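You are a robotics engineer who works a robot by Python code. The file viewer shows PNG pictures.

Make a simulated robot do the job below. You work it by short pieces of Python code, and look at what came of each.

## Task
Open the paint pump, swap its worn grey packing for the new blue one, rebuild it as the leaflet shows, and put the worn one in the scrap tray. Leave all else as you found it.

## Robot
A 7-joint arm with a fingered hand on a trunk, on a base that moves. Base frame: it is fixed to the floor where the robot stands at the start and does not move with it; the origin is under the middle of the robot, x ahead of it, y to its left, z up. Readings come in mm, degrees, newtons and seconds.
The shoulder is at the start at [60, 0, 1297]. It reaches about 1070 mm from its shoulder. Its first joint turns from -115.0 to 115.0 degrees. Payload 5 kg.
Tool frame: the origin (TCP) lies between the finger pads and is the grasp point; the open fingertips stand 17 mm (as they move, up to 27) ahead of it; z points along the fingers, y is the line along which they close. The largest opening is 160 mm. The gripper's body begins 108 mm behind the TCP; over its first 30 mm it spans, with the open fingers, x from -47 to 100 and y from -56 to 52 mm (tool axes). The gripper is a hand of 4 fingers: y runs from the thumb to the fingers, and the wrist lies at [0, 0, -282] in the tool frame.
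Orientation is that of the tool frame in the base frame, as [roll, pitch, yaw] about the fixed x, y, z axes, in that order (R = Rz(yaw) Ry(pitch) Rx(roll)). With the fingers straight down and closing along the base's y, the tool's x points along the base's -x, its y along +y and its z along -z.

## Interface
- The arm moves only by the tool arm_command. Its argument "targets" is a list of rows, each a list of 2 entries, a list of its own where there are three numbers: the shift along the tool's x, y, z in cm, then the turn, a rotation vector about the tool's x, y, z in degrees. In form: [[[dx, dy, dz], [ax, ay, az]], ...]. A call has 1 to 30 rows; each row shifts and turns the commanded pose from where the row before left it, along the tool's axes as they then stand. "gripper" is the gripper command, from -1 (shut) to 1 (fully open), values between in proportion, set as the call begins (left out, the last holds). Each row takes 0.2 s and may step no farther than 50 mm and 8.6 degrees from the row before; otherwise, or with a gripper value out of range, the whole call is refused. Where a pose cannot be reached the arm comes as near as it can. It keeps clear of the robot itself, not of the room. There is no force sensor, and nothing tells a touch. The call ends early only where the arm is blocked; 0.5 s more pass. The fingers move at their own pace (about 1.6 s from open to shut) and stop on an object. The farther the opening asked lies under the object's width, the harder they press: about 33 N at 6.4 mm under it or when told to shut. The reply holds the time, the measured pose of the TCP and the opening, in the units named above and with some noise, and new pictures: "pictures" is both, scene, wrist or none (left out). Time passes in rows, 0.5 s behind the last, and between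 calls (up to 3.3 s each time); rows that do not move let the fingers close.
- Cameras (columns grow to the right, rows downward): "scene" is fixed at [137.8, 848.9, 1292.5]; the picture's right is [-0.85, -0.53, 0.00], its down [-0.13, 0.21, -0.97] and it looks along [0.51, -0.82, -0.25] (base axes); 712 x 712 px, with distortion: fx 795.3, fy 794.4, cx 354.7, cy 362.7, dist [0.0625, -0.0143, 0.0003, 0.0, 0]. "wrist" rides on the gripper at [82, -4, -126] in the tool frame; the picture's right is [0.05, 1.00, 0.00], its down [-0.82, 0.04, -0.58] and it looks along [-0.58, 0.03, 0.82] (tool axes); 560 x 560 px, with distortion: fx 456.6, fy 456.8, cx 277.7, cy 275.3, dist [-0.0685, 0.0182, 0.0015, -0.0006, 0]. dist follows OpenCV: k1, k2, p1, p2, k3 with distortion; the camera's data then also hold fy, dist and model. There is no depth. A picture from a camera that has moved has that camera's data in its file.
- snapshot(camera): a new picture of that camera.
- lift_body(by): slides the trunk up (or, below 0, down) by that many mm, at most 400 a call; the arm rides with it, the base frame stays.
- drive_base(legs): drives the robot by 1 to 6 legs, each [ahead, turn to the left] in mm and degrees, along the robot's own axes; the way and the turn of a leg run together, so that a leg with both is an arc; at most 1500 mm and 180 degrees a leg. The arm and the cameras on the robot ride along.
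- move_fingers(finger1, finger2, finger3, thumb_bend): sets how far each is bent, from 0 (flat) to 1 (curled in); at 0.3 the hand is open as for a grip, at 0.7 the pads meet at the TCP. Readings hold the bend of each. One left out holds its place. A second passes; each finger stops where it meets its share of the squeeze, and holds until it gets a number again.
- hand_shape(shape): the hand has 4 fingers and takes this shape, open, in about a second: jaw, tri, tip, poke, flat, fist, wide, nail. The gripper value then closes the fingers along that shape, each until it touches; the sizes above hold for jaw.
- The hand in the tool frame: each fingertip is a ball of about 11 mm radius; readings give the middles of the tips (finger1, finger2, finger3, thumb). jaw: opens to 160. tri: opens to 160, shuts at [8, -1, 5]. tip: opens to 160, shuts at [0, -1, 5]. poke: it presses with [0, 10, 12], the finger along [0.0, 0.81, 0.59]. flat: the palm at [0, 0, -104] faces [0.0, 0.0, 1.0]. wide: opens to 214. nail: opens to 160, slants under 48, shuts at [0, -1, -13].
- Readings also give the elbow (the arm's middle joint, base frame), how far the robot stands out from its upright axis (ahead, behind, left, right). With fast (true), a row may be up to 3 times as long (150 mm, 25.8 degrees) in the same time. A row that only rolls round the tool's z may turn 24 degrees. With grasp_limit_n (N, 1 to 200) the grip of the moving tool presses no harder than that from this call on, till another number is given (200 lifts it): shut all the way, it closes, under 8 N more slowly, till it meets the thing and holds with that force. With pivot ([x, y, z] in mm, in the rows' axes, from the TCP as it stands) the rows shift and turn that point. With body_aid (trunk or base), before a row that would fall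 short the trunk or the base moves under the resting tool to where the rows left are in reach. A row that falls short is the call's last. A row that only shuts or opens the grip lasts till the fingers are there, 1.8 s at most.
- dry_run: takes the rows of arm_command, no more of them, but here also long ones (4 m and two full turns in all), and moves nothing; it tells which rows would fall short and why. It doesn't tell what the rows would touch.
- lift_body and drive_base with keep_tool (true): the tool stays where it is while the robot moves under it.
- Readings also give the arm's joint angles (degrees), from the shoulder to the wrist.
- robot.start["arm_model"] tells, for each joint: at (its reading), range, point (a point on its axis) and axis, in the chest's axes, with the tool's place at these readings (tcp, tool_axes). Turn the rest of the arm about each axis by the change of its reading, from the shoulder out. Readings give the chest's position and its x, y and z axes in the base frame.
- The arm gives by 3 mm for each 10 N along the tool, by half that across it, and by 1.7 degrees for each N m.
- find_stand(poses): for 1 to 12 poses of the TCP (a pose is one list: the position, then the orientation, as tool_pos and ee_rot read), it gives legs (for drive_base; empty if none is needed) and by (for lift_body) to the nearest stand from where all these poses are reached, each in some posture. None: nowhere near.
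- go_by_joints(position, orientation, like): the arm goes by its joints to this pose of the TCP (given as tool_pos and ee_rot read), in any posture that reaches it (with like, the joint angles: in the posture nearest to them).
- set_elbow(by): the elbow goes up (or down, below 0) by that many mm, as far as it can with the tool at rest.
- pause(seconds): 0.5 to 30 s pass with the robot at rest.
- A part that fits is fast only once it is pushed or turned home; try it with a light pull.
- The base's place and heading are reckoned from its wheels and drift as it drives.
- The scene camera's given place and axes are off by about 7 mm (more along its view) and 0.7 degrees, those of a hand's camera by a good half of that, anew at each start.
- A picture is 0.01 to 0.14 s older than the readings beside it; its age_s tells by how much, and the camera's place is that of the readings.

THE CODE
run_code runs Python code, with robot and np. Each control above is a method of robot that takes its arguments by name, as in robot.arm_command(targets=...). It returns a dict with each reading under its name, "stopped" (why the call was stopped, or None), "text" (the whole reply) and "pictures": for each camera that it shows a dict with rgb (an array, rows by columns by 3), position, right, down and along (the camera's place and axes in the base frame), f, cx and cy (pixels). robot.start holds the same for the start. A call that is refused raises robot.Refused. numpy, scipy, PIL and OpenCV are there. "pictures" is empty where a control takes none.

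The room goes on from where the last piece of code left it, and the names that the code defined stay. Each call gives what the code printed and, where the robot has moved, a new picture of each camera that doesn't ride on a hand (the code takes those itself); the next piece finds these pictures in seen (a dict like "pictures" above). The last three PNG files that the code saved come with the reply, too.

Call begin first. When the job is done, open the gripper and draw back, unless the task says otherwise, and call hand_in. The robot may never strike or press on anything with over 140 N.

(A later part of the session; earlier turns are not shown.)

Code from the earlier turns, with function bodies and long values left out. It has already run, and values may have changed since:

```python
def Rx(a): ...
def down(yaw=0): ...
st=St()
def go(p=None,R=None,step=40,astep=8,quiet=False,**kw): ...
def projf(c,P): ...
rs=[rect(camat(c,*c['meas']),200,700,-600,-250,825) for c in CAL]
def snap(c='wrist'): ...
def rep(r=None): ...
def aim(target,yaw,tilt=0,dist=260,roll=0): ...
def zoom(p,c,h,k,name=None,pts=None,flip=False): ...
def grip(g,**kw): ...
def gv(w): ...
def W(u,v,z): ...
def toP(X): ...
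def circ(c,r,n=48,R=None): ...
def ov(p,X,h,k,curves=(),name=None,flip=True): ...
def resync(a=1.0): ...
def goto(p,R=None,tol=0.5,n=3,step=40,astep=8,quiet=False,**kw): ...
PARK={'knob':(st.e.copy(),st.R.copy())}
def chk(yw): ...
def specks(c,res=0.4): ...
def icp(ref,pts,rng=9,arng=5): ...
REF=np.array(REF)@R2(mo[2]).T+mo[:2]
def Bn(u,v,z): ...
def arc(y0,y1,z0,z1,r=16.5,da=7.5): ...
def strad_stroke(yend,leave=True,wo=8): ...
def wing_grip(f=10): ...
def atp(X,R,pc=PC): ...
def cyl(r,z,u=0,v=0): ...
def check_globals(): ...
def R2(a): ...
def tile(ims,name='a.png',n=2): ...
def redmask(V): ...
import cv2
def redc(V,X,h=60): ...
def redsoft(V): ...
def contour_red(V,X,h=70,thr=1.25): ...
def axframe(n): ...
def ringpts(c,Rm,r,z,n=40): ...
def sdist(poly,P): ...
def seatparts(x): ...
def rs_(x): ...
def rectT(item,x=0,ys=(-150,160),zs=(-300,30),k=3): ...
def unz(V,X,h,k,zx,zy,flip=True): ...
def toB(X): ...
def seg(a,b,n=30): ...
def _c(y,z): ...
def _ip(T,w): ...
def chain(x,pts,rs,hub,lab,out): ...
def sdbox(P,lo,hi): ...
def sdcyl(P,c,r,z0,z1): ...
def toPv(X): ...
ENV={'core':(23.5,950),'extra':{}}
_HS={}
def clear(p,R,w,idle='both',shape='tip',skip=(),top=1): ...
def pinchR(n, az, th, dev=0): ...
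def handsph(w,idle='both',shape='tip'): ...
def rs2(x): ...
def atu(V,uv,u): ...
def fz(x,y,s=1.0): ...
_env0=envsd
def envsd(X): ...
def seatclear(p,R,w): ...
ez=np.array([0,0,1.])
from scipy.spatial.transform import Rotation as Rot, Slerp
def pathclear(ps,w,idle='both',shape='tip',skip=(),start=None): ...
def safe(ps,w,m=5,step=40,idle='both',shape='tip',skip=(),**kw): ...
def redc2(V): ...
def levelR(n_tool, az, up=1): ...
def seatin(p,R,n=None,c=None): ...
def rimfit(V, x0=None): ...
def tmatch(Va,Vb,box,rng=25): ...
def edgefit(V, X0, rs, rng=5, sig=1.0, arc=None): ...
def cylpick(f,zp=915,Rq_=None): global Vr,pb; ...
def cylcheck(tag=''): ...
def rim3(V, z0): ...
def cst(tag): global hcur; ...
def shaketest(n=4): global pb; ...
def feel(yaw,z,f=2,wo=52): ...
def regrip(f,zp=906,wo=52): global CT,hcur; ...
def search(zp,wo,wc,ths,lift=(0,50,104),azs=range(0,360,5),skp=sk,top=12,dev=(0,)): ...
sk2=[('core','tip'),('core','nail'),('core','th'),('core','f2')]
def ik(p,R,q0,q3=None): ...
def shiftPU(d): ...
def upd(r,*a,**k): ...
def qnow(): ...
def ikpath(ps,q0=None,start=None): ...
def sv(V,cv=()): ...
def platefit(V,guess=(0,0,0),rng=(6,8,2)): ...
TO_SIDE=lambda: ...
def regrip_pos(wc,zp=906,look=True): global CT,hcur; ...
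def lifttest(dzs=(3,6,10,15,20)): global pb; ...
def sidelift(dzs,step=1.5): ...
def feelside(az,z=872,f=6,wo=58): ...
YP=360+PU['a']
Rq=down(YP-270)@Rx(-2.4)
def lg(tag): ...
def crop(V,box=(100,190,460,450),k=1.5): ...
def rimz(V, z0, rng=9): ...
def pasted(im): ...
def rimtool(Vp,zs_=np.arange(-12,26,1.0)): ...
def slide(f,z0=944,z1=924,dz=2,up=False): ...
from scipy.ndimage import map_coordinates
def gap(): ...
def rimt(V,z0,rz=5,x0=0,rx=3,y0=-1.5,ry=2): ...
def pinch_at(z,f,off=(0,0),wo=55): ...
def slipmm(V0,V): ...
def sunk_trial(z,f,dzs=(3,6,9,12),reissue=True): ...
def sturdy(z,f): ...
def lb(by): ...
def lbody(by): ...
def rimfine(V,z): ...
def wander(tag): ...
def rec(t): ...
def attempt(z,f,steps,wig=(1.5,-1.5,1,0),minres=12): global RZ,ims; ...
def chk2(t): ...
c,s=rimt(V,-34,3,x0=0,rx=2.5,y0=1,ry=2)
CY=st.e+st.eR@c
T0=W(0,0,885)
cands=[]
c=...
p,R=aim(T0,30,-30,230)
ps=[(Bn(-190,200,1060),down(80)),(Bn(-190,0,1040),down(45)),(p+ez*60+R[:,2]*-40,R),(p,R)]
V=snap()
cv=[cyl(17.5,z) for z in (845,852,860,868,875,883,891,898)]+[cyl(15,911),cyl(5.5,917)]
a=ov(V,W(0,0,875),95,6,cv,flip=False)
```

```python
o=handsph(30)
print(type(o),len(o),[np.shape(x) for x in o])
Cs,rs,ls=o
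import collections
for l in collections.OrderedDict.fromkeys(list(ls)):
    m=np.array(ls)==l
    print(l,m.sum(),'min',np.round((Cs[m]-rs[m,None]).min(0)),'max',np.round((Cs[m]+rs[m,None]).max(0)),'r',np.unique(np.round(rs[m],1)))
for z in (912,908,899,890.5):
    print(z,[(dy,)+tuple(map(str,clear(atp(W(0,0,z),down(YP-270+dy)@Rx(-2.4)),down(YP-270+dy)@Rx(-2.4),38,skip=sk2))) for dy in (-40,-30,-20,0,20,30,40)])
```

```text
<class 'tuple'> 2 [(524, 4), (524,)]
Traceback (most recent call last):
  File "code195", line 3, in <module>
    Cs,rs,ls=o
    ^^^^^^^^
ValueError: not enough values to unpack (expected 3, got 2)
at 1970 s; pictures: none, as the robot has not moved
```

```python
A_,ls=o; Cs=A_[:,:3]; rs=A_[:,3]
for l in collections.OrderedDict.fromkeys(list(ls)):
    m=np.array(ls)==l
    print(l,m.sum(),'min',np.round((Cs[m]-rs[m,None]).min(0)),'max',np.round((Cs[m]+rs[m,None]).max(0)),'r',np.unique(np.round(rs[m],1)))
for z in (912,908,899,890.5):
    print(z,[(dy,)+tuple(map(str,clear(atp(W(0,0,z),down(YP-270+dy)@Rx(-2.4)),down(YP-270+dy)@Rx(-2.4),38,skip=sk2))) for dy in (-40,-30,-20,0,20,30,40)])
for l in ('palm','box','cam'):
    m=np.array(ls)==l
    if m.any() and m.sum()<40: print(l,np.round(A_[m]).tolist())
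```

```text
Traceback (most recent call last):
  File "code196", line 2, in <module>
    for l in collections.OrderedDict.fromkeys(list(ls)):
             ^^^^^^^^^^^
NameError: name 'collections' is not defined. Did you forget to import 'collections'?
at 1970 s; pictures: none, as the robot has not moved
```

```python
for l in dict.fromkeys(list(ls)):
    m=np.array(ls)==l
    print(l,m.sum(),'min',np.round((Cs[m]-rs[m,None]).min(0)),'max',np.round((Cs[m]+rs[m,None]).max(0)),'r',np.unique(np.round(rs[m],1)))
for z in (912,908,899,890.5):
    print(z,[(dy,)+tuple(map(str,clear(atp(W(0,0,z),down(YP-270+dy)@Rx(-2.4)),down(YP-270+dy)@Rx(-2.4),38,skip=sk2))) for dy in (-40,-30,-20,0,20,30,40)])
for l in ('palm','box','cam'):
    m=np.array(ls)==l
    if m.any() and m.sum()<40: print(l,np.round(A_[m]).tolist())
S_=snap('scene'); zoom(S_,projf(S_,(st.e-st.eR[:,2]*100)[None])[0],75,8,name='b.png')
```

```text
th 24 min [ -14.  -75. -122.] max [ 14. -22.   3.] r [12.  13.5]
th_tip 3 min [-12. -44. -17.] max [ 12. -16.  16.] r [12.]
th_hub 32 min [-14. -76. -68.] max [ 14. -24.  -4.] r [3.5]
f2 23 min [ -12.   26. -120.] max [12. 70.  5.] r [10.  10.5 11.5]
f2_tip 3 min [-10.  15. -12.] max [10. 43. 16.] r [10.]
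f2_hub 32 min [-12.  33. -64.] max [12. 70. -2.] r [3.5]
th_nail 3 min [ -6. -33.  16.] max [  6. -29.  20.] r [2.]
f2_nail 3 min [-6. 24. 15.] max [ 6. 28. 19.] r [2.]
idle-30 70 min [ -42.   26. -120.] max [-18. 125.   0.] r [10.  10.5 11.5]
idle-30_tip 9 min [-40.  83. -33.] max [-20. 135.  15.] r [10.]
idle-30_hub 96 min [-42.  60. -78.] max [-18. 120.  -8.] r [3.5]
idle_nail 6 min [-32. 103. -17.] max [ 32. 140.  13.] r [2.5]
idle+30 70 min [  18.   26. -120.] max [ 42. 125.   0.] r [10.  10.5 11.5]
idle+30_tip 9 min [ 20.  83. -33.] max [ 40. 135.  15.] r [10.]
idle+30_hub 96 min [ 18.  60. -78.] max [ 42. 120.  -8.] r [3.5]
body 18 min [ -48.  -56. -172.] max [  48.   58. -104.] r [26.5]
neck 6 min [ -32.  -32. -247.] max [  32.   32. -133.] r [32.]
wrist 5 min [ -56.  -56. -338.] max [  56.   56. -196.] r [39. 56.]
cam 7 min [  44.  -19. -153.] max [ 105.   11. -109.] r [ 6. 15.]
box 9 min [ -73.  -25. -165.] max [ -47.   25. -114.] r [13.]
912 [(-40, '-1.6', 'rodL', 'idle-30'), (-30, '6.7', 'rodL', 'idle-30'), (-20, '14.2', 'rodL', 'idle-30'), (0, '16.8', 'rodL', 'box'), (20, '14.2', 'rodR', 'idle+30'), (30, '6.7', 'rodR', 'idle+30'), (40, '-1.6', 'rodR', 'idle+30')]
908 [(-40, '-2.5', 'rodL', 'idle-30'), (-30, '5.1', 'rodL', 'idle-30'), (-20, '12.5', 'rodL', 'idle-30'), (0, '12.9', 'rodL', 'box'), (20, '12.5', 'rodR', 'idle+30'), (30, '5.1', 'rodR', 'idle+30'), (40, '-2.5', 'rodR', 'idle+30')]
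899 [(-40, '-3.3', 'rodL', 'idle-30'), (-30, '3.1', 'rodL', 'idle-30'), (-20, '6.9', 'rodL', 'box'), (0, '3.9', 'rodL', 'box'), (20, '3.9', 'rodL', 'box'), (30, '3.1', 'rodR', 'idle+30'), (40, '-3.3', 'rodR', 'idle+30')]
890.5 [(-40, '-7.0', 'rodR', 'body'), (-30, '-1.4', 'rodR', 'body'), (-20, '0.2', 'rodL', 'box'), (0, '-4.4', 'rodL', 'box'), (20, '-4.0', 'rodL', 'box'), (30, '-1.4', 'rodL', 'body'), (40, '-7.0', 'rodL', 'body')]
box [[-60.0, -12.0, -127.0, 13.0], [-60.0, -12.0, -140.0, 13.0], [-60.0, -12.0, -152.0, 13.0], [-60.0, 0.0, -127.0, 13.0], [-60.0, 0.0, -140.0, 13.0], [-60.0, 0.0, -152.0, 13.0], [-60.0, 12.0, -127.0, 13.0], [-60.0, 12.0, -140.0, 13.0], [-60.0, 12.0, -152.0, 13.0]]
cam [[50.0, -4.0, -135.0, 6.0], [58.0, -4.0, -135.0, 6.0], [66.0, -4.0, -135.0, 6.0], [74.0, -4.0, -135.0, 6.0], [86.0, -4.0, -130.0, 15.0], [90.0, -4.0, -138.0, 15.0], [82.0, -4.0, -124.0, 15.0]]
at 1970 s; pictures: b.png
```

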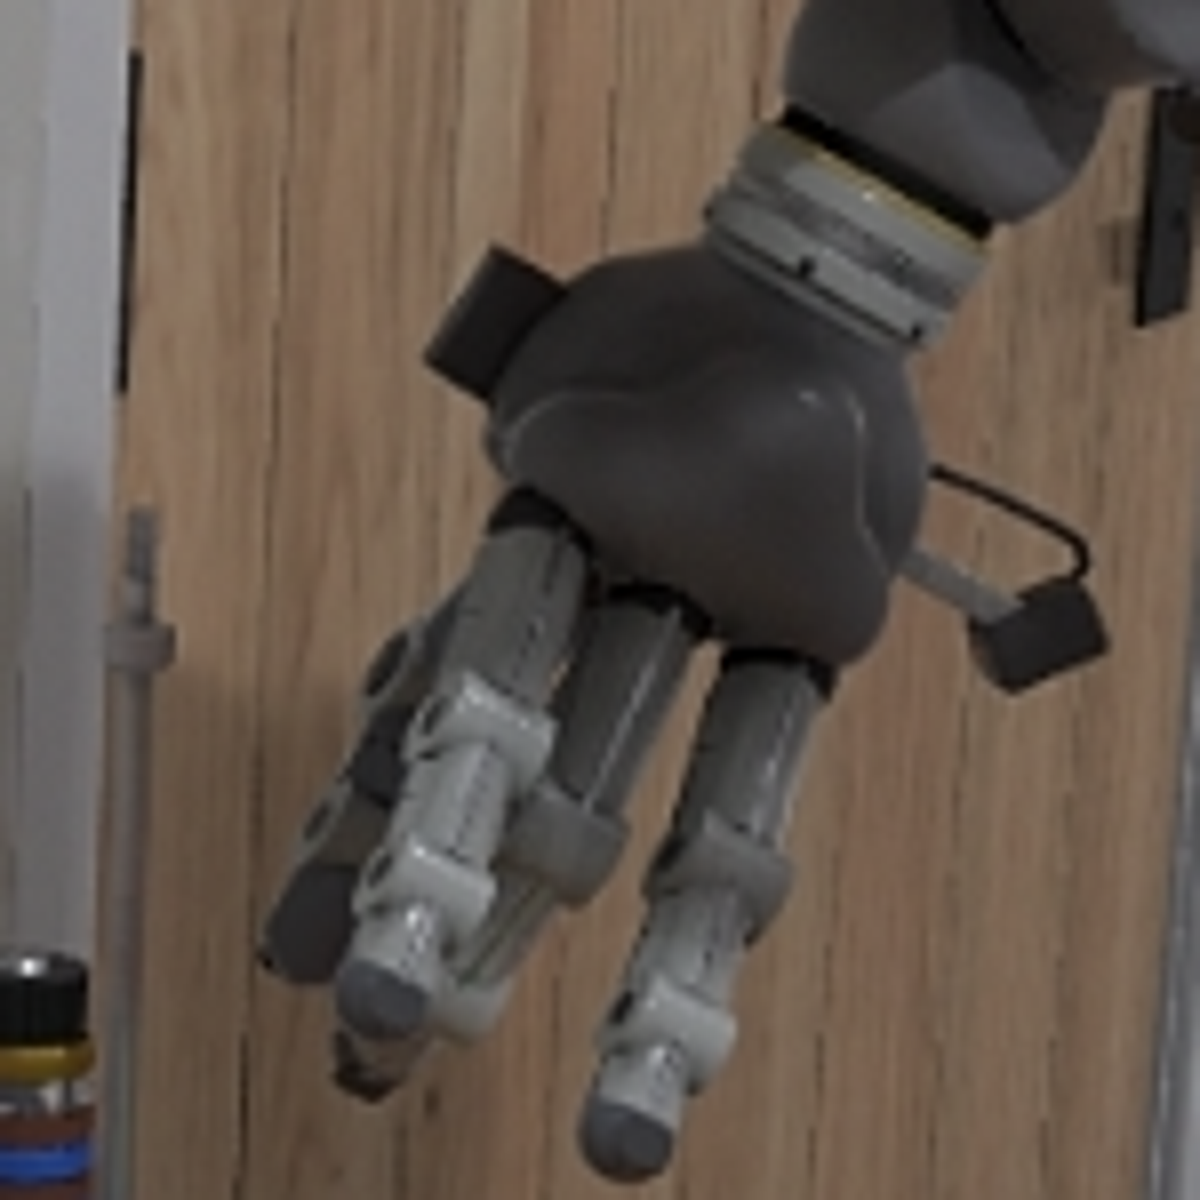

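```python
def TT(P): return st.e+np.atleast_2d(P)@st.eR.T
cv=[TT(seg(np.array([-80,0,z]),np.array([105,0,z]),38)) for z in (-104,-114,-124,-134,-144)]+[TT(seg(np.array([x,0,-90]),np.array([x,0,-170]),30)) for x in (-55,55)]
T=np.array(st.last['fingertips'])
cv+=[TT(T[i]+circ(np.zeros(3),10 if i<3 else 12,30)[:,[0,2,1]]) for i in range(4)]
ov(S_,st.e-st.eR[:,2]*90,80,7,cv,name='a.png',flip=False)
print(st.eR.T@(np.array(S_['position'])-st.e))
```

```text
[-428.67 1423.54 -197.95]
at 1970 s; pictures: a.png
```

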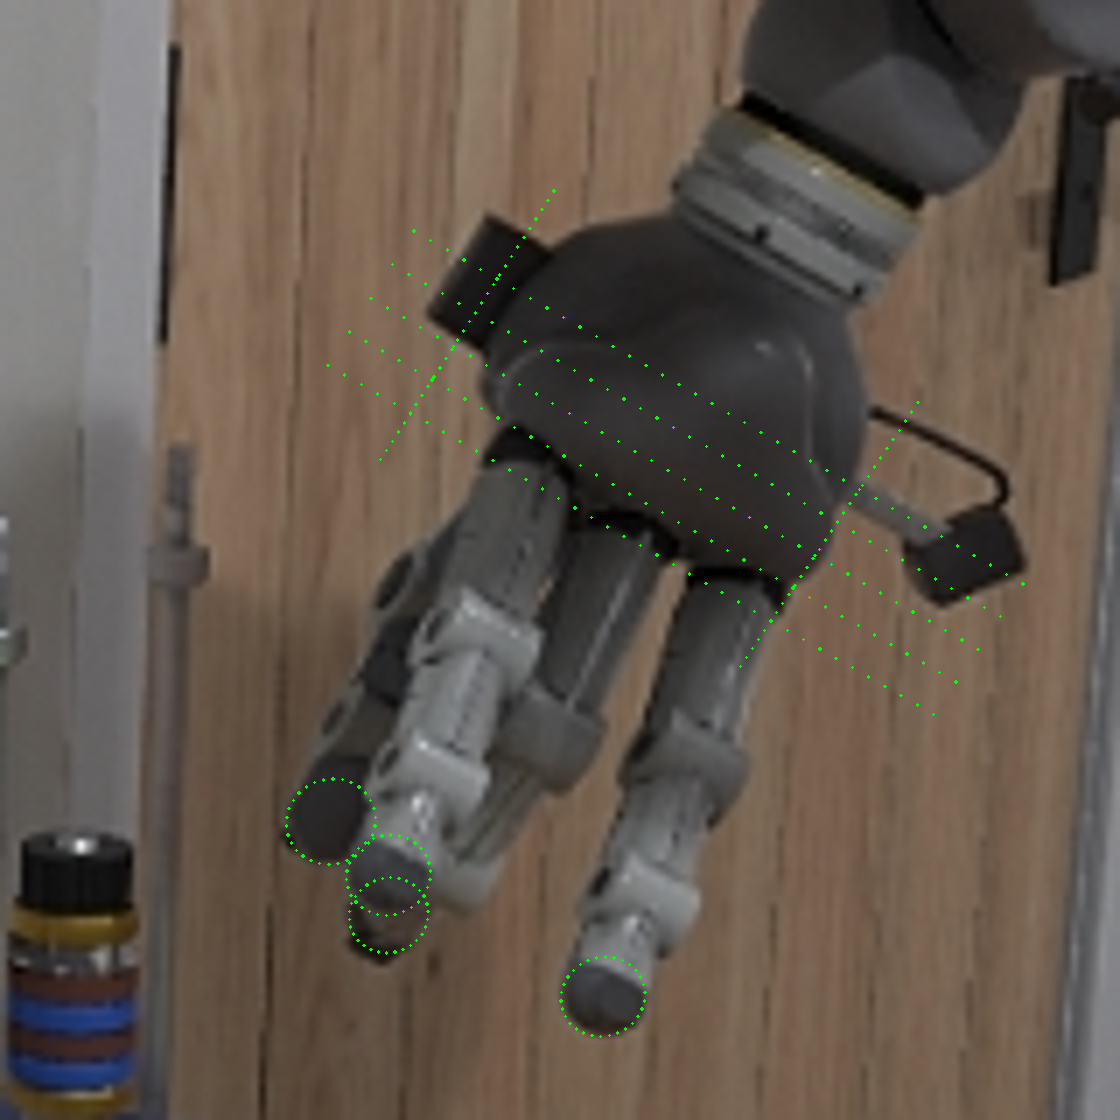

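```python
_hs0=handsph
def handsph(w,idle='both',shape='tip'):
    A,l=_hs0(w,idle,shape); A=A.copy(); l=np.array(l)
    keep=l!='box'; A=A[keep]; l=l[keep]; A[l=='cam',2]-=7
    ex=np.array([(x,y,z,5.) for x in(-57,-50) for y in(-12,-6,0,6,12) for z in(-129,-137,-145,-152)])
    return np.vstack([A,ex]),np.r_[l,['box']*len(ex)]
_HS.clear()
def RN(dy=0,rx=-2.4): return down(YP-270+dy)@Rx(rx)
for z in (911,899,890.5):
    print(z,[(dy,)+tuple(map(str,clear(atp(W(0,0,z),RN(dy)),RN(dy),38,skip=sk2))) for dy in (-30,-25,-10,0,10,25,30)])
p,R=st.p.copy(),st.R.copy()
ps=[(p+ez*60+R[:,2]*-40,R),(Bn(-170,0,1050),down(60)),(atp(W(-60,0,1050),Rq),Rq),(atp(W(0,0,1045),Rq),Rq)]
safe(ps,66,m=8); resync(1.0); grip(gv(42))
p2=atp(W(0,0,935),Rq); safe([(p2,Rq)],42,m=5,step=25); goto(p2,Rq)
V=snap(); print(icp(REF,specks(V),4,2))
ov(V,W(0,0,905),70,8,[cyl(14.5,915),cyl(5.5,917.5),cyl(16.7,900),cyl(14.5,900)],name='a.png',flip=False)
```

```text
911 [(-30, '6.2', 'rodL', 'idle-30'), (-25, '10.0', 'rodL', 'idle-30'), (-10, '16.9', 'rodR', 'body'), (0, '17.4', 'rodL', 'body'), (10, '16.9', 'rodL', 'body'), (25, '10.0', 'rodR', 'idle+30'), (30, '6.2', 'rodR', 'idle+30')]
899 [(-30, '3.1', 'rodL', 'idle-30'), (-25, '6.0', 'rodR', 'body'), (-10, '8.8', 'rodR', 'body'), (0, '9.4', 'rodL', 'body'), (10, '8.8', 'rodL', 'body'), (25, '6.0', 'rodL', 'body'), (30, '3.1', 'rodR', 'idle+30')]
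890.5 [(-30, '-1.4', 'rodR', 'body'), (-25, '1.2', 'rodL', 'body'), (-10, '4.6', 'rodR', 'body'), (0, '5.3', 'rodL', 'body'), (10, '4.6', 'rodL', 'body'), (25, '1.2', 'rodR', 'body'), (30, '-1.4', 'rodL', 'body')]
[(27.3, 'rodR', 'th_nail'), (44.1, 'rodR', 'th_nail'), (51.0, 'rodL', 'th_nail'), (19.0, 'wall', 'th_hub')]
every row is in reach

t 1973.3 est [ 685.96 -476.5  1050.52] err [1.48 2.   0.67] [-0.32  0.    0.35] w 65.2 q [-16.2, 55.0, -56.1, 67.1, 13.0, 96.2, 111.9] elbz 1385.7 
[(11.1, 'core', 'th_tip')]
every row is in reach

t 1976.0 est [ 684.11 -479.98  938.74] err [-0.38 -1.47 -1.11] [-0.12  0.1   0.23] w 42.0 q [-15.7, 62.0, -52.8, 72.0, 23.1, 83.5, 113.8] elbz 1341.7 
goto [ 684.49 -478.5   939.85] e [-0.42  0.31 -0.1 ] rot [-0.25 -0.08  0.23] q [-16.1, 61.8, -52.9, 72.4, 23.2, 83.2, 114.0] w 42.0
(array([-0.5 ,  0.81,  0.18]), 15)
at 1977 s; pictures: scene, a.png
```

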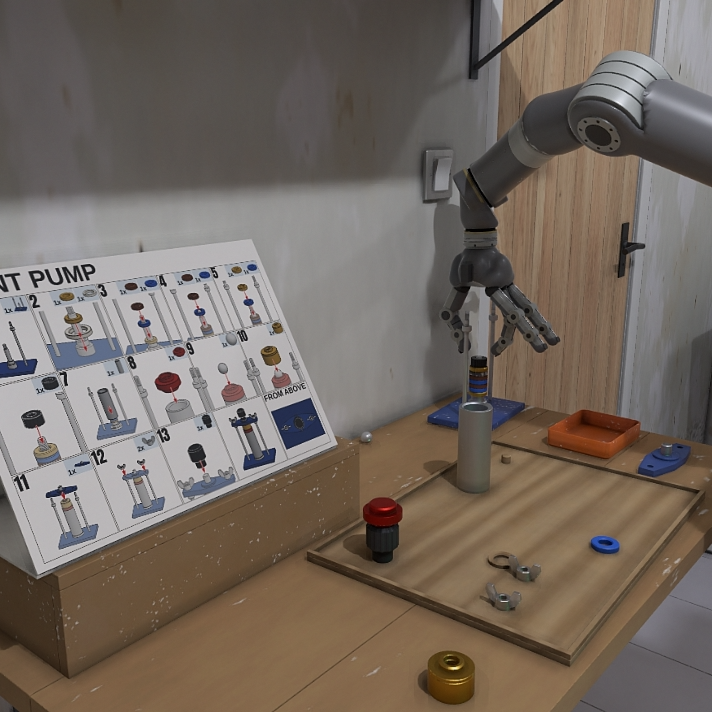

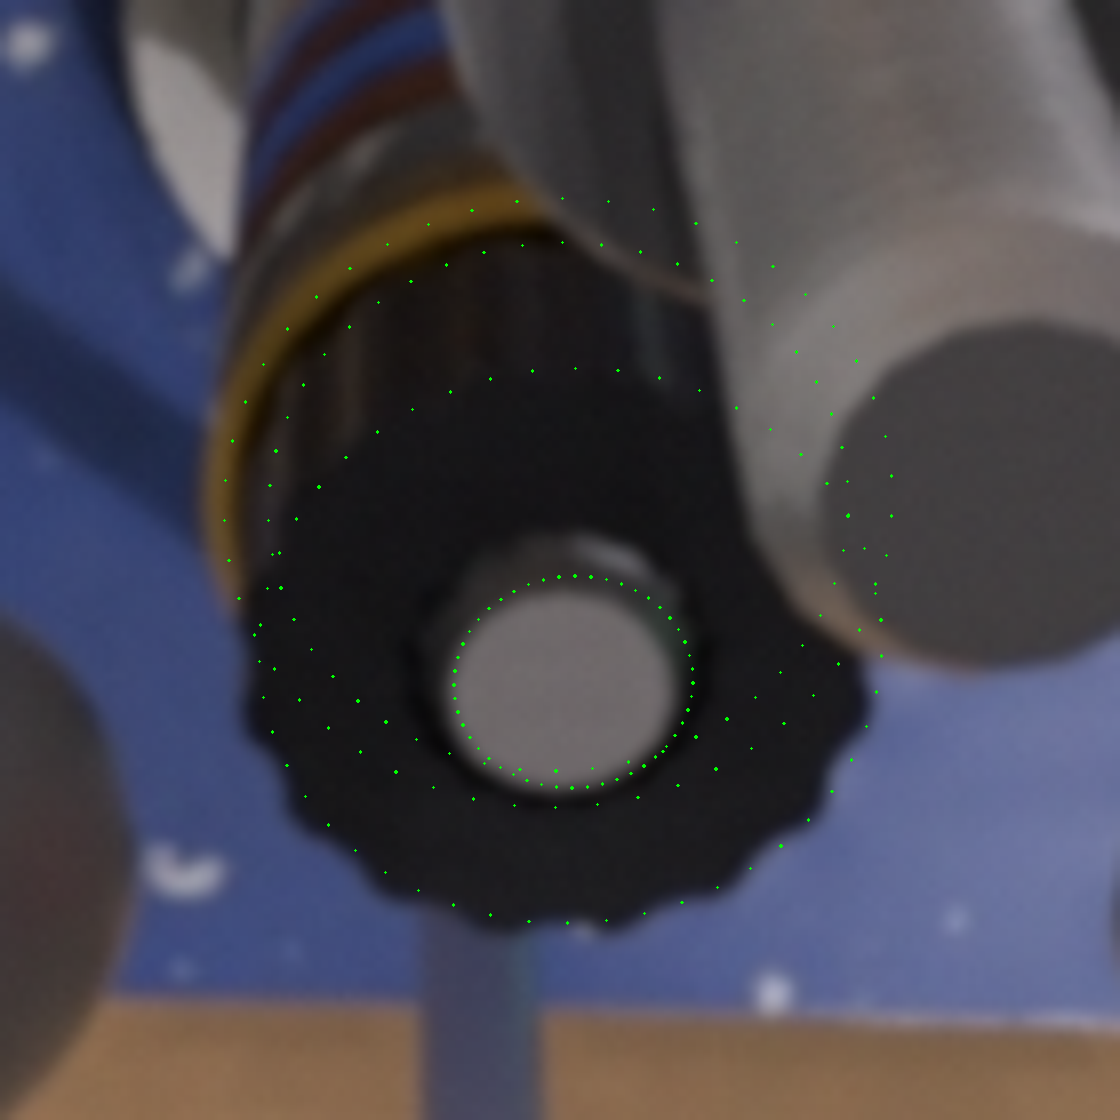

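```python
Vnut0=V
AX=np.array([0.5,0.1])
def NP(z,dy,rx=-2.4): R=RN(dy,rx); return atp(W(AX[0],AX[1],z),R),R
def twist(): return np.degrees(Rot.from_matrix(st.eR@st.R.T).as_rotvec())[2]
def lg2(t):
    T=np.array(st.last['fingertips']); print('%-8s t%.1f w%.1f g%.1f c%.1f e-p %s twist %.2f'%(t,st.last['time'],st.last['width'],gap(),(T[1,1]+T[3,1]+2)/2,np.round(st.R.T@(st.e-st.p),1),twist()))
safe([NP(935,-25),NP(910,-25)],42,m=3,skip=sk2,step=15); goto(*NP(910,-25)); lg2('open')
ims=[crop(snap(),(120,130,440,400),1.6)]
grip(-1,grasp_limit_n=25); lg2('pinch'); ims.append(crop(snap(),(120,130,440,400),1.6))
for dy in (-22,-19,-14,-6):
    go(*NP(910,dy),quiet=True); lg2('dy%d'%dy); V=snap(); ims.append(crop(V,(120,130,440,400),1.6))
    try: print('    pump',icp(REF,specks(V),3,3))
    except Exception as e: print(e)
    if abs(twist())>2.6: break
tile(ims,'a.png',2)
```

```text
[(20.4, 'rodL', 'idle-30'), (9.2, 'rodL', 'idle-30')]
every row is in reach

t 1978.7 est [ 683.39 -477.49  913.94] err [-1.71  0.52 -0.91] [-0.29  0.08  0.27] w 42.0 q [-17.4, 66.4, -57.2, 72.6, 29.8, 84.7, 135.1] elbz 1317.8 
goto [ 685.1  -478.01  914.85] e [ 0.46  0.63 -0.21] rot [-0.35  0.07  0.37] q [-17.3, 66.5, -57.2, 72.1, 29.6, 84.9, 135.2] w 42.0
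open     t1980.2 w42.0 g42.2 c-0.1 e-p [-0.8 -0.1  0.2] twist 0.37
trunk z 1178.1 -> 1179.7
pinch    t1981.5 w23.6 g27.8 c-1.9 e-p [ 1.4 -0.1 -3.6] twist 0.21
dy-22    t1982.2 w18.8 g17.5 c-1.9 e-p [-1.6  0.2 -2.6] twist -0.03
    pump (array([-0.24,  0.82, -0.08]), 23)
dy-19    t1983.0 w18.7 g16.2 c-2.6 e-p [-1.4  0.3 -1.9] twist -0.51
    pump (array([-0.47,  1.08, -0.01]), 24)
dy-14    t1983.6 w18.7 g18.3 c-1.5 e-p [-1.3 -0.1 -2.2] twist -0.40
    pump (array([-0.35,  0.45,  0.03]), 23)
dy-6     t1984.1 w19.1 g16.0 c-2.7 e-p [-4.3  0.3 -1.9] twist -0.18
    pump (array([-0.5 ,  1.09,  0.13]), 15)
at 1984 s; pictures: scene, a.png
```

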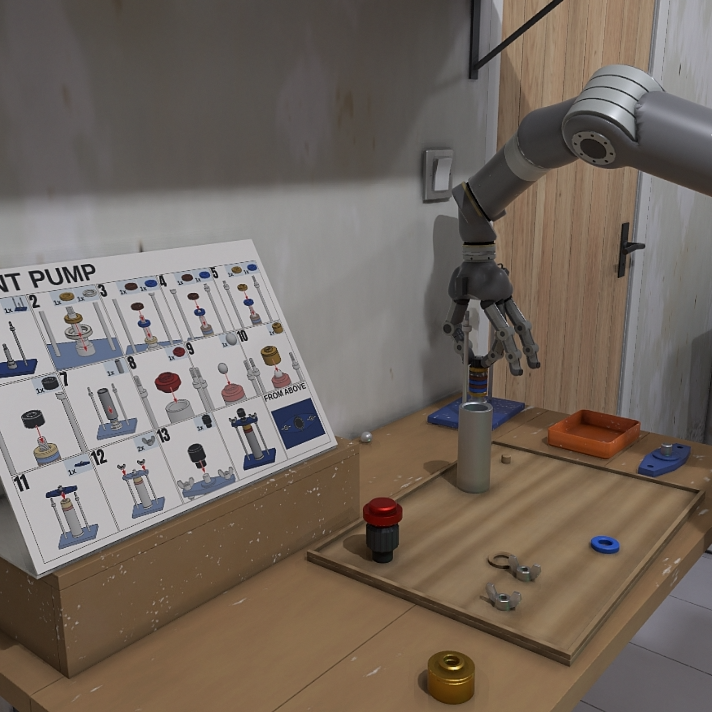

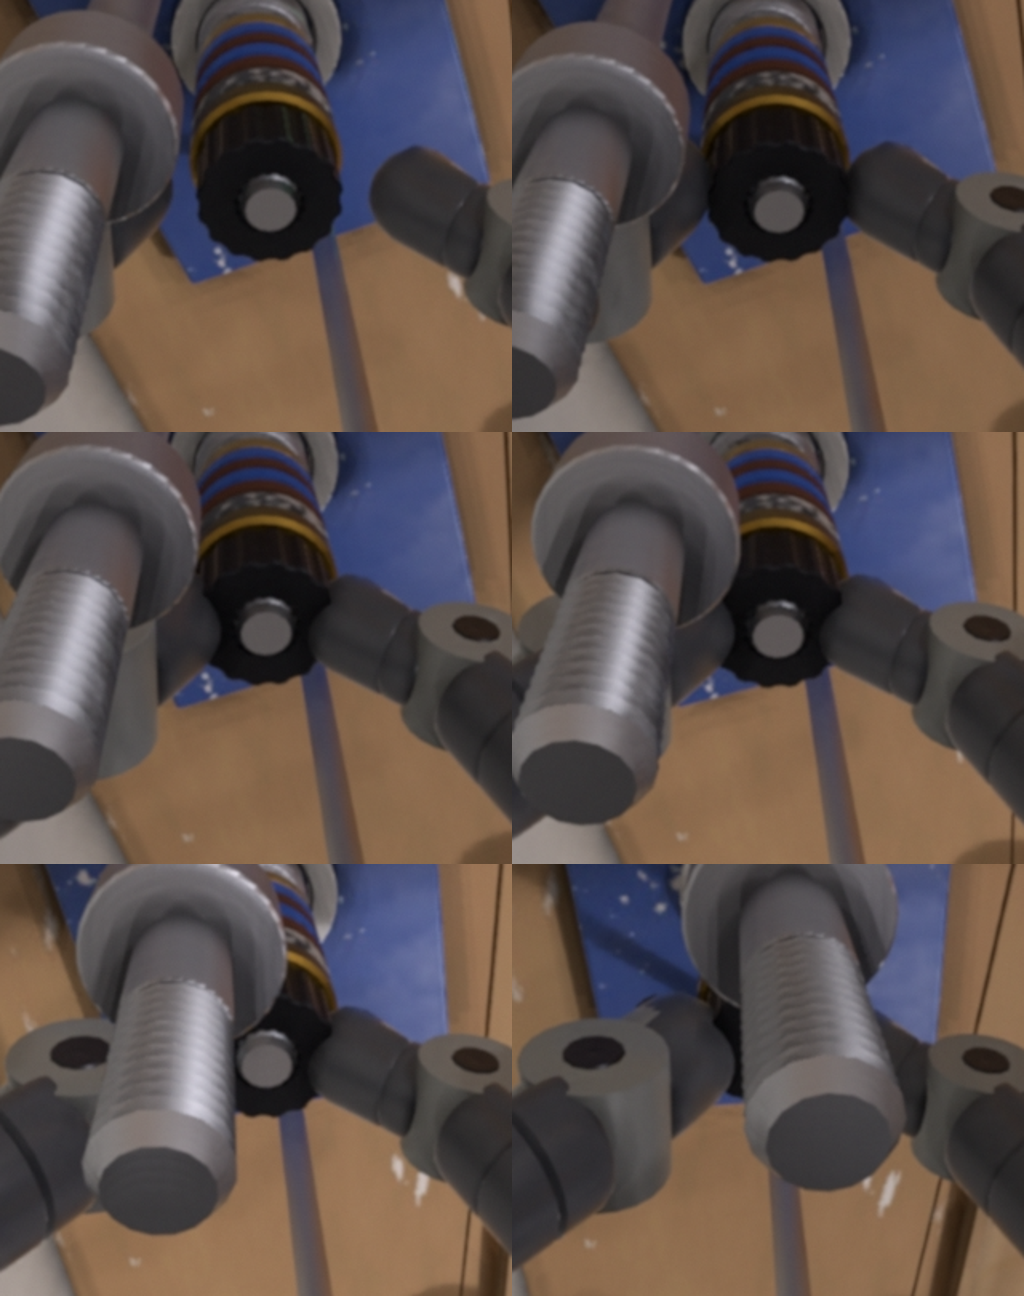

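```python
grip(gv(42)); lg2('open')
p2=atp(W(0,0,935),Rq); goto(p2,Rq)
V=snap(); print(icp(REF,specks(V),4,2))
def ribs(V,z=915,r=14.4):
    # phase of the 16 ribs from the far outline of the nut top
    g=cv2.GaussianBlur(V['rgb'].astype(np.float32).mean(2),(0,0),0.6)
    yawv=np.degrees(np.arctan2(-st.eR[1,0],-st.eR[0,0]))
    an=np.radians(yawv+np.arange(-80,80.1,1.0)); rr=np.arange(11.5,18,0.1); o=[]
    C=W(AX[0],AX[1],z)
    for a in an:
        q=projf(V,C+np.c_[rr*np.cos(a),rr*np.sin(a),0*rr]); v=map_coordinates(g,[q[:,1],q[:,0]],order=1)
        lo,hi=v[:8].mean(),v[-6:].mean(); k=np.argmax(v>(lo+hi)/2); o.append(rr[k] if hi>lo+12 else np.nan)
    o=np.array(o); m=~np.isnan(o)
    A=np.c_[np.ones(m.sum()),np.cos(an[m]),np.sin(an[m]),np.cos(16*an[m]),np.sin(16*an[m])]
    x=np.linalg.lstsq(A,o[m],rcond=None)[0]
    return round(np.degrees(np.arctan2(x[4],x[3]))/16%22.5,1),round(np.hypot(x[3],x[4]),2),np.round(x[:3],2)
print(ribs(Vnut0),ribs(V))
tile([ov(Vx,W(0,0,910),55,6,[],flip=False) for Vx in (Vnut0,V)],'a.png',2)
```

```text
open     t1985.6 w44.3 g43.3 c0.0 e-p [ 0.9  0.2 -2.2] twist 0.25
trunk z 1179.6 -> 1178.1
goto [ 684.49 -478.5   939.85] e [-0.23  0.68 -1.1 ] rot [-0.14 -0.05  0.16] q [-15.8, 61.8, -52.5, 72.2, 23.0, 83.2, 114.2] w 44.2
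(array([-1.07,  0.87,  0.15]), 15)
(np.float64(11.2), np.float64(0.35), array([14.75,  0.12,  0.16])) (np.float64(19.6), np.float64(0.35), array([14.66, -0.44,  0.2 ]))
at 1988 s; pictures: scene, a.png
```

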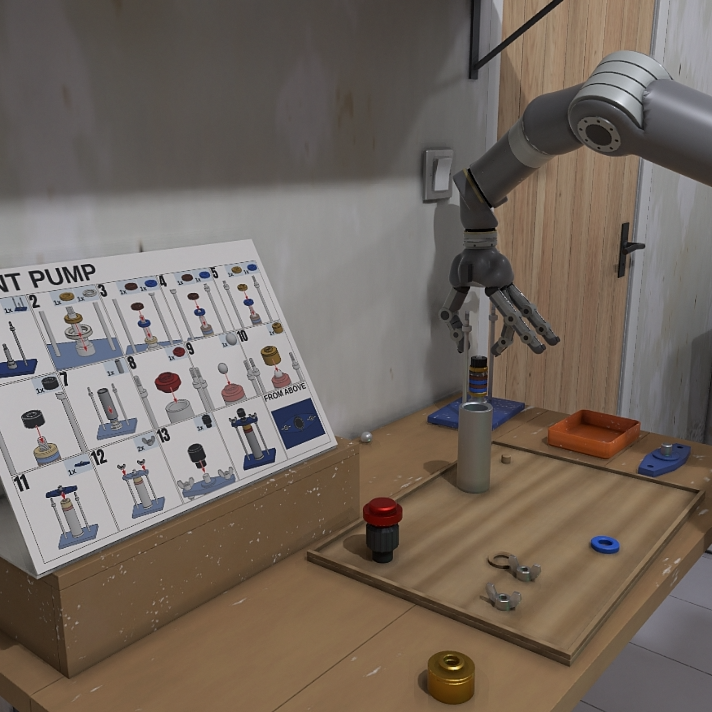

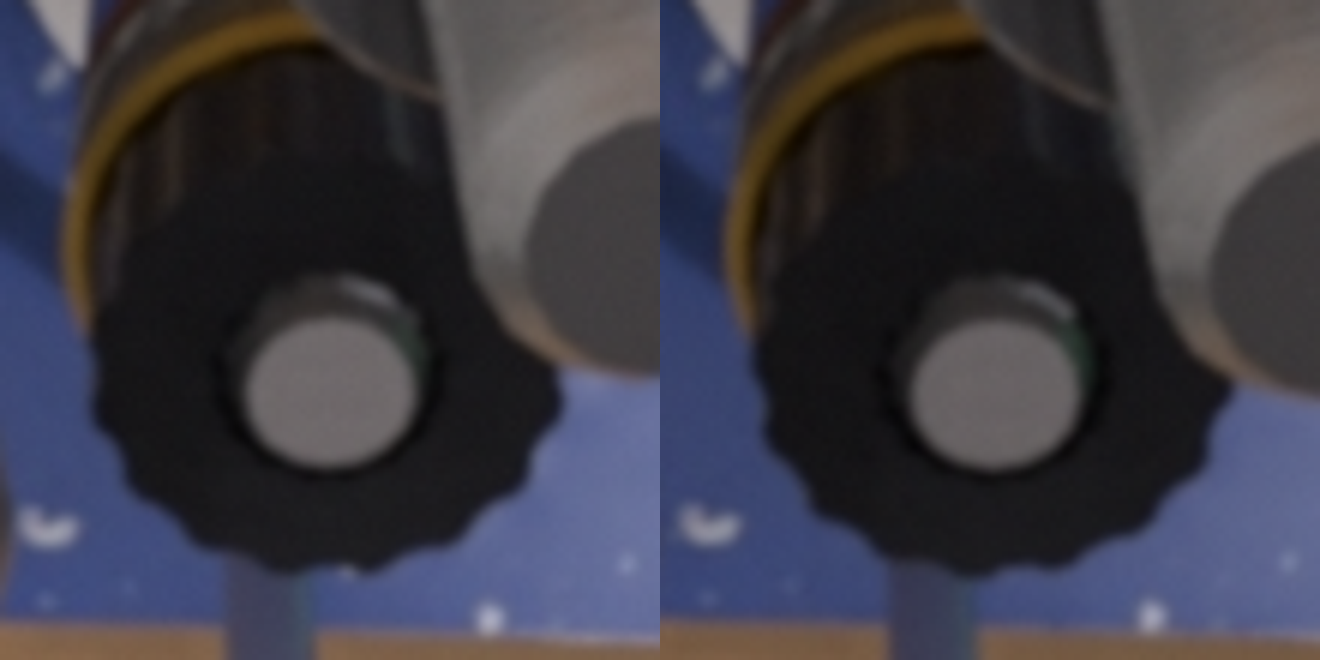

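```python
def ribview(z=915):
    V=snap(); return ribs(V,z)
safe([NP(935,-25),NP(908,-25)],42,m=3,skip=sk2,step=15); goto(*NP(908,-25),quiet=True); grip(gv(38)); lg2('open'); print(ribview())
ims=[]
grip(-1,grasp_limit_n=5); lg2('pinch'); ims.append(crop(snap(),(120,130,440,400),1.6))
for dy in (-17,-1,15,25):
    go(*NP(908,dy),quiet=True); lg2('dy%d'%dy); V=snap(); ims.append(crop(V,(120,130,440,400),1.6))
    if np.abs((st.e-st.p)[:2]).max()>3: break
grip(gv(38)); lg2('open'); print(ribview()); ims.append(crop(snap(),(120,130,440,400),1.6))
tile(ims,'a.png',2)
```

```text
[(20.4, 'rodL', 'idle-30'), (8.6, 'rodL', 'idle-30')]
every row is in reach

t 1989.1 est [ 686.5  -476.42  913.29] err [1.4  1.59 0.45] [-0.09  0.1   0.24] w 44.2 q [-17.4, 67.1, -57.8, 71.7, 30.2, 85.7, 134.9] elbz 1312.1 
open     t1991.6 w37.7 g37.9 c1.1 e-p [-0.7 -0.7  1. ] twist 0.32
(np.float64(19.0), np.float64(0.25), array([14.67,  0.06,  1.18]))
pinch    t1993.1 w26.3 g25.7 c0.0 e-p [-0.4 -0.9  1.1] twist 0.35
dy-17    t1993.8 w26.4 g25.7 c0.0 e-p [ 0.7 -1.1  0.3] twist 0.09
dy-1     t1994.7 w25.9 g27.2 c-0.7 e-p [ 0.1 -0.8  0.3] twist 0.32
dy15     t1995.5 w25.9 g25.9 c-0.1 e-p [ 0.3 -1.  -0.1] twist -0.14
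dy25     t1996.2 w26.3 g26.9 c-0.6 e-p [ 1.6 -0.9  0.1] twist -0.24
open     t1997.7 w37.8 g40.0 c-0.7 e-p [-0.4 -0.9  1.1] twist -0.09
(np.float64(17.3), np.float64(0.2), array([14.73, -0.35,  1.33]))
at 1998 s; pictures: scene, a.png
```

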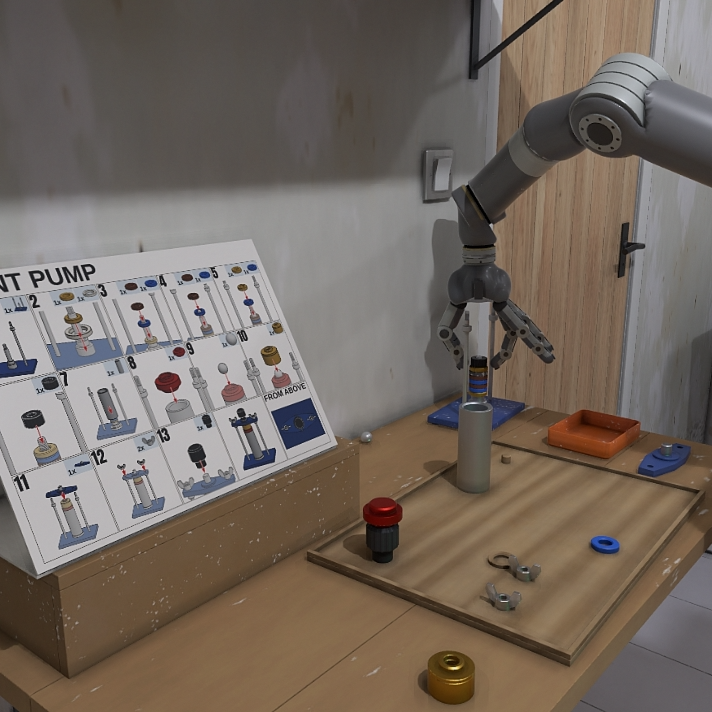

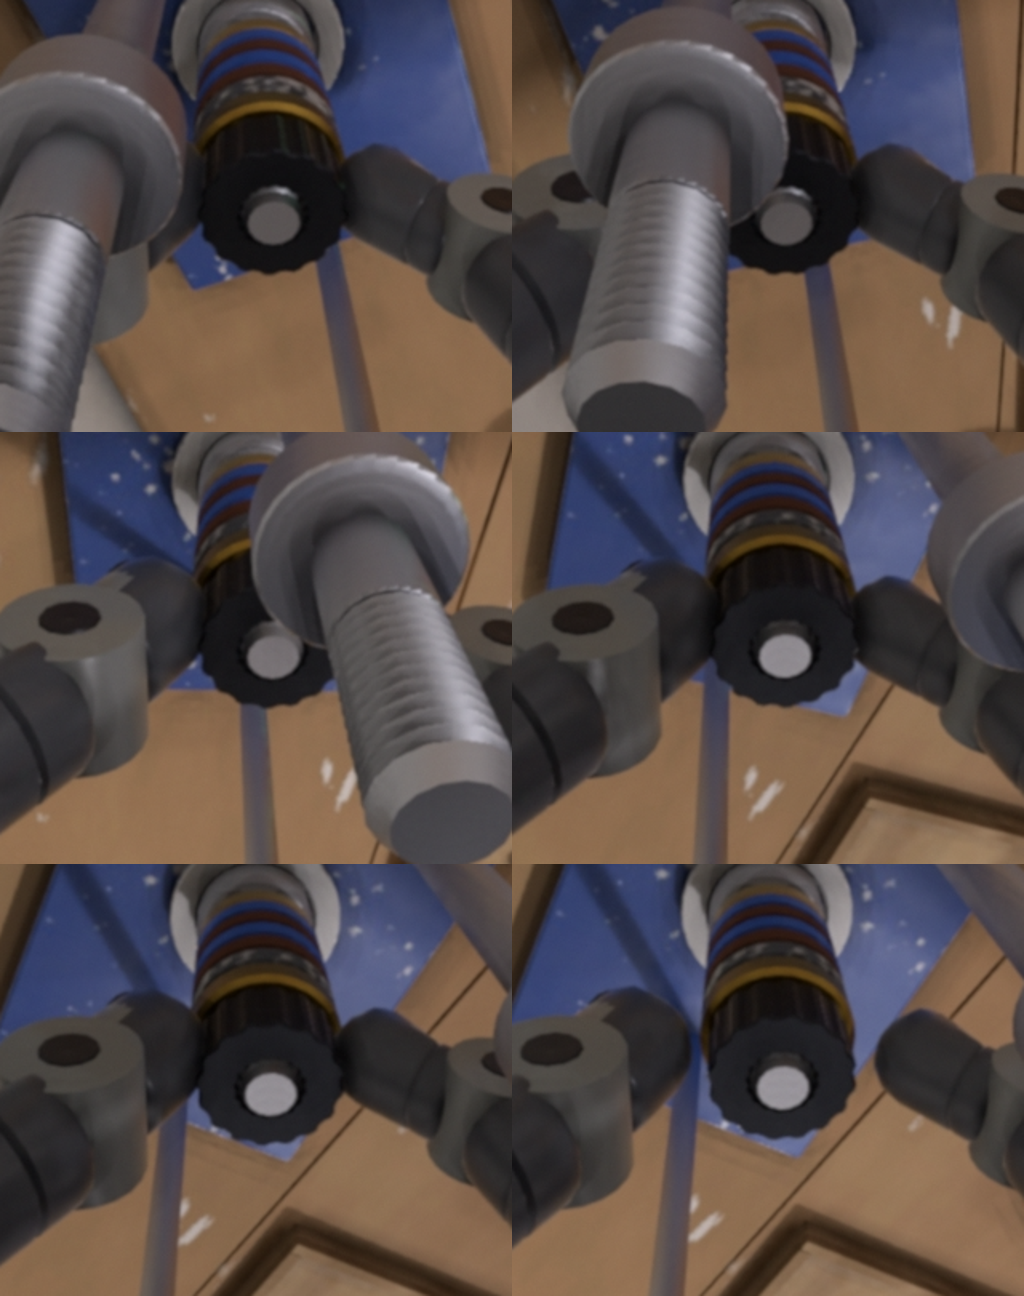

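```python
def ribs(V,z=915,span=70):
    g=cv2.GaussianBlur(V['rgb'].astype(np.float32).mean(2),(0,0),0.6)
    yawv=np.degrees(np.arctan2(-st.eR[1,0],-st.eR[0,0]))
    an=np.radians(yawv+np.arange(-span,span+.1,1.0)); rr=np.arange(12,18,0.05); C=W(AX[0],AX[1],z)
    for it in range(2):
        o=[]
        for a in an:
            q=projf(V,C+np.c_[rr*np.cos(a),rr*np.sin(a),0*rr]); v=map_coordinates(g,[q[:,1],q[:,0]],order=1)
            lo,hi=v[:12].mean(),v[-12:].mean(); k=np.argmax(v>(lo+hi)/2); o.append(rr[k] if hi>lo+12 else np.nan)
        o=np.array(o); m=~np.isnan(o)
        A=np.c_[np.ones(m.sum()),np.cos(an[m]),np.sin(an[m]),np.cos(16*an[m]),np.sin(16*an[m])]
        x=np.linalg.lstsq(A[:,1:],o[m]-14.7,rcond=None)[0]; C=C+np.r_[x[:2],0]
    return round(float(np.degrees(np.arctan2(x[3],x[2]))/16%22.5),1),round(float(np.hypot(x[2],x[3])),2),np.round(toP(C)[:2],1).tolist()
go(*NP(908,3),quiet=True); goto(*NP(908,3),quiet=True); print(ribview())
grip(-1,grasp_limit_n=5); lg2('pinch'); print(ribview())
for dy in (8,13,18,23,27):
    go(*NP(908,dy),quiet=True); lg2('dy%d'%dy); print(ribview())
grip(gv(38)); print(ribview())
```

```text
(18.1, 0.38, [0.1, 0.9])
pinch    t2001.8 w26.0 g27.0 c-1.1 e-p [-0.6  0.1  0.9] twist 0.28
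(17.8, 0.41, [-0.1, 1.1])
dy8      t2002.5 w26.0 g27.0 c-1.1 e-p [-0.7 -0.4  0.7] twist -0.04
(18.3, 0.36, [-0.0, 1.5])
dy13     t2003.1 w26.0 g27.0 c-1.1 e-p [ 0.3 -0.4  0.2] twist -0.14
(18.1, 0.36, [-0.1, 1.1])
dy18     t2003.6 w26.4 g27.0 c-1.1 e-p [ 0.4 -0.6  0.4] twist -0.18
(18.1, 0.42, [0.2, 0.7])
dy23     t2004.1 w26.5 g28.8 c-0.2 e-p [ 1.3 -0.   0.4] twist -0.15
(17.2, 0.4, [-0.5, 0.5])
dy27     t2004.8 w26.6 g26.7 c-1.2 e-p [ 1.3 -0.5  0.2] twist 0.12
(18.3, 0.4, [-0.3, 1.3])
(18.0, 0.38, [0.3, 1.4])
at 2006 s; pictures: scene
```

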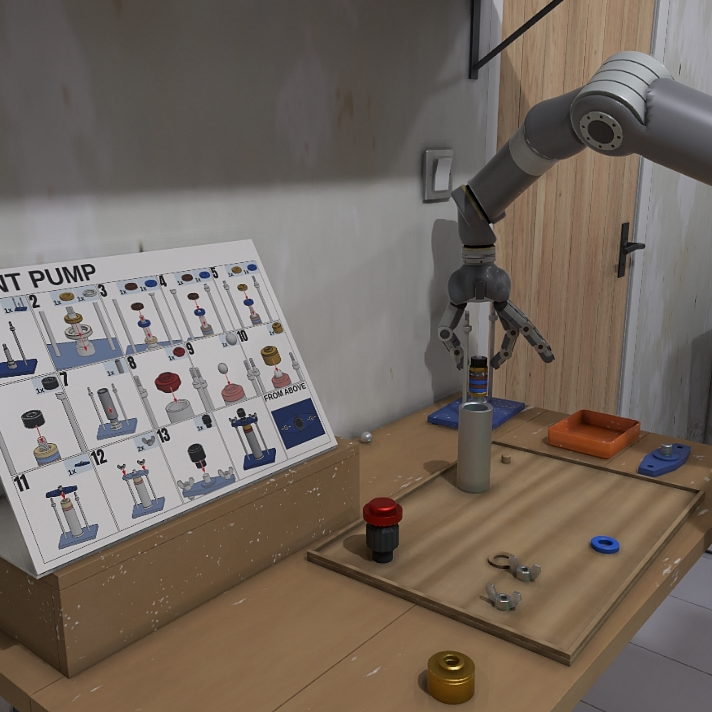

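```python
AX=np.array([0.3,0.6])
def trystroke(f,dys=(7,12,17,22),z=908,y0=2):
    grip(gv(38)); go(*NP(z,y0),quiet=True); goto(*NP(z,y0),quiet=True,n=2); r0=ribview()
    grip(-1,grasp_limit_n=f); lg2('f%d'%f); print('     ',r0,ribview())
    for dy in dys:
        go(*NP(z,dy),quiet=True); lg2('  dy%d'%dy); print('     ',ribview())
        if np.abs((st.e-st.p)[:2]).max()>2.8: break
    grip(gv(38)); print('   end',ribview())
for f in (9,14): trystroke(f)
```

```text
f9       t2010.0 w20.7 g23.9 c-1.4 e-p [-0.6 -0.6 -0.4] twist 0.32
      (18.3, 0.4, [0.4, 1.9]) (18.3, 0.39, [0.6, 1.7])
  dy7    t2010.7 w20.0 g21.6 c-1.0 e-p [-0.  -0.1 -0.2] twist -0.01
      (18.1, 0.34, [-0.1, 0.9])
  dy12   t2011.3 w20.0 g21.6 c-1.0 e-p [ 0.5 -0.5 -0.1] twist -0.15
      (18.3, 0.36, [0.2, 0.9])
  dy17   t2011.7 w20.1 g22.7 c-0.5 e-p [ 1.1 -0.4 -0.2] twist -0.65
      (17.9, 0.43, [0.0, 0.4])
trunk z 1178.1 -> 1181.8
  dy22   t2012.4 w20.2 g22.7 c-0.5 e-p [ 1.3 -0.5 -1. ] twist -0.03
      (18.4, 0.33, [-0.5, 2.0])
   end (17.9, 0.38, [-0.3, 1.3])
f14      t2018.1 w22.6 g27.8 c-4.5 e-p [ 1.9  0.8 -1.6] twist 0.33
      (18.4, 0.38, [-0.0, 1.6]) (18.6, 0.4, [0.9, 1.7])
  dy7    t2018.8 w17.5 g25.0 c-5.9 e-p [ 0.4  2.  -3.9] twist 0.01
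      (18.6, 0.37, [1.0, 1.6])
  dy12   t2019.5 w16.8 g17.8 c-3.5 e-p [ 0.   1.6 -4.7] twist -0.06
      (19.7, 0.37, [1.3, 1.3])
  dy17   t2020.4 w17.4 g17.8 c-3.5 e-p [-0.6  1.7 -4. ] twist 0.08
      (0.3, 0.46, [0.9, 0.3])
  dy22   t2021.2 w17.8 g17.8 c-3.5 e-p [-0.1  1.4 -3.7] twist -0.17
      (4.5, 0.4, [1.1, 0.5])
   end (8.1, 0.4, [-0.4, 1.1])
at 2022 s; pictures: scene
```

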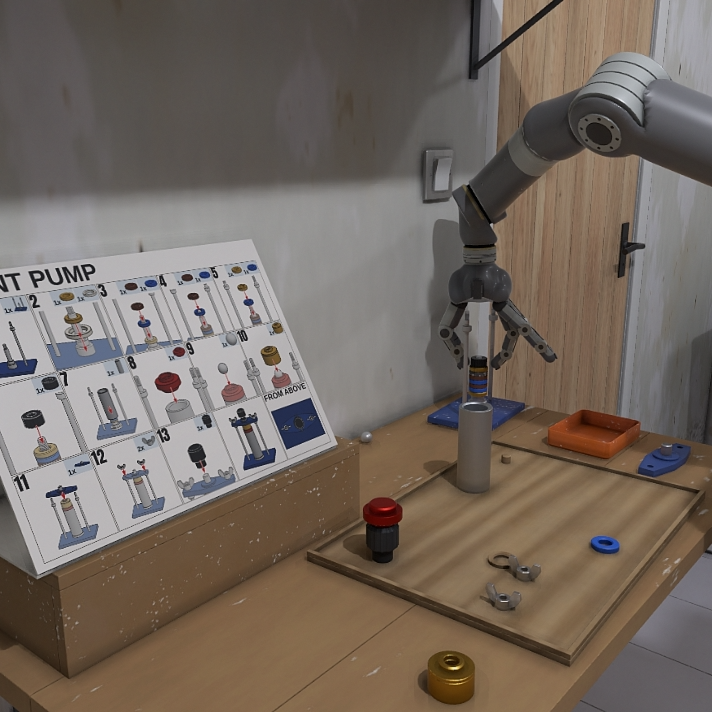

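```python
for f in (5,14,5): trystroke(f)
```

```text
f5       t2026.0 w18.3 g22.7 c0.7 e-p [-5.  -2.8 -2.4] twist 0.49
      (7.8, 0.32, [-0.2, 1.7]) (7.8, 0.24, [1.2, 0.7])
  dy7    t2026.9 w18.2 g16.8 c0.1 e-p [-7.  -1.8 -2.5] twist 0.16
      (12.0, 0.18, [0.2, 0.2])
   end (11.6, 0.35, [-0.5, 1.0])
f14      t2031.4 w26.8 g26.4 c-1.4 e-p [-1.   0.5  1.3] twist 0.26
      (12.2, 0.39, [0.0, 1.9]) (11.9, 0.36, [-0.4, 1.6])
  dy7    t2032.1 w26.7 g26.4 c-1.4 e-p [-1.   0.4  0.9] twist 0.03
      (12.1, 0.36, [-0.4, 1.6])
  dy12   t2033.0 w25.8 g25.0 c-1.2 e-p [-1.6 -0.1  1.5] twist -0.11
      (13.1, 0.33, [0.2, 1.4])
  dy17   t2033.7 w25.6 g25.7 c-1.5 e-p [-0.5  0.3  1.7] twist 0.08
      (13.9, 0.33, [-0.3, 0.8])
  dy22   t2034.2 w25.6 g25.7 c-1.5 e-p [-1.4 -0.2  1.1] twist 0.02
      (13.7, 0.38, [-0.3, 1.9])
   end (13.0, 0.43, [0.1, 0.7])
f5       t2039.7 w26.8 g27.8 c-1.9 e-p [ 0.6 -0.   0. ] twist 0.28
      (13.9, 0.41, [0.3, 2.2]) (13.7, 0.38, [0.2, 1.5])
  dy7    t2040.4 w26.0 g27.8 c-1.9 e-p [ 0.6 -0.2 -0.2] twist 0.01
      (13.8, 0.35, [0.0, 1.9])
  dy12   t2041.0 w25.8 g27.8 c-1.9 e-p [ 0.3 -0.5  0.3] twist 0.01
      (14.1, 0.38, [0.3, 2.0])
  dy17   t2041.6 w25.2 g27.8 c-1.9 e-p [ 0.5 -0.1  0.7] twist 0.35
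      (14.2, 0.39, [-0.0, 1.6])
  dy22   t2042.1 w25.1 g27.9 c-1.8 e-p [1.  0.5 0.3] twist -0.02
      (14.1, 0.42, [-0.3, 1.6])
   end (13.4, 0.4, [-0.3, 1.0])
at 2043 s; pictures: scene
```

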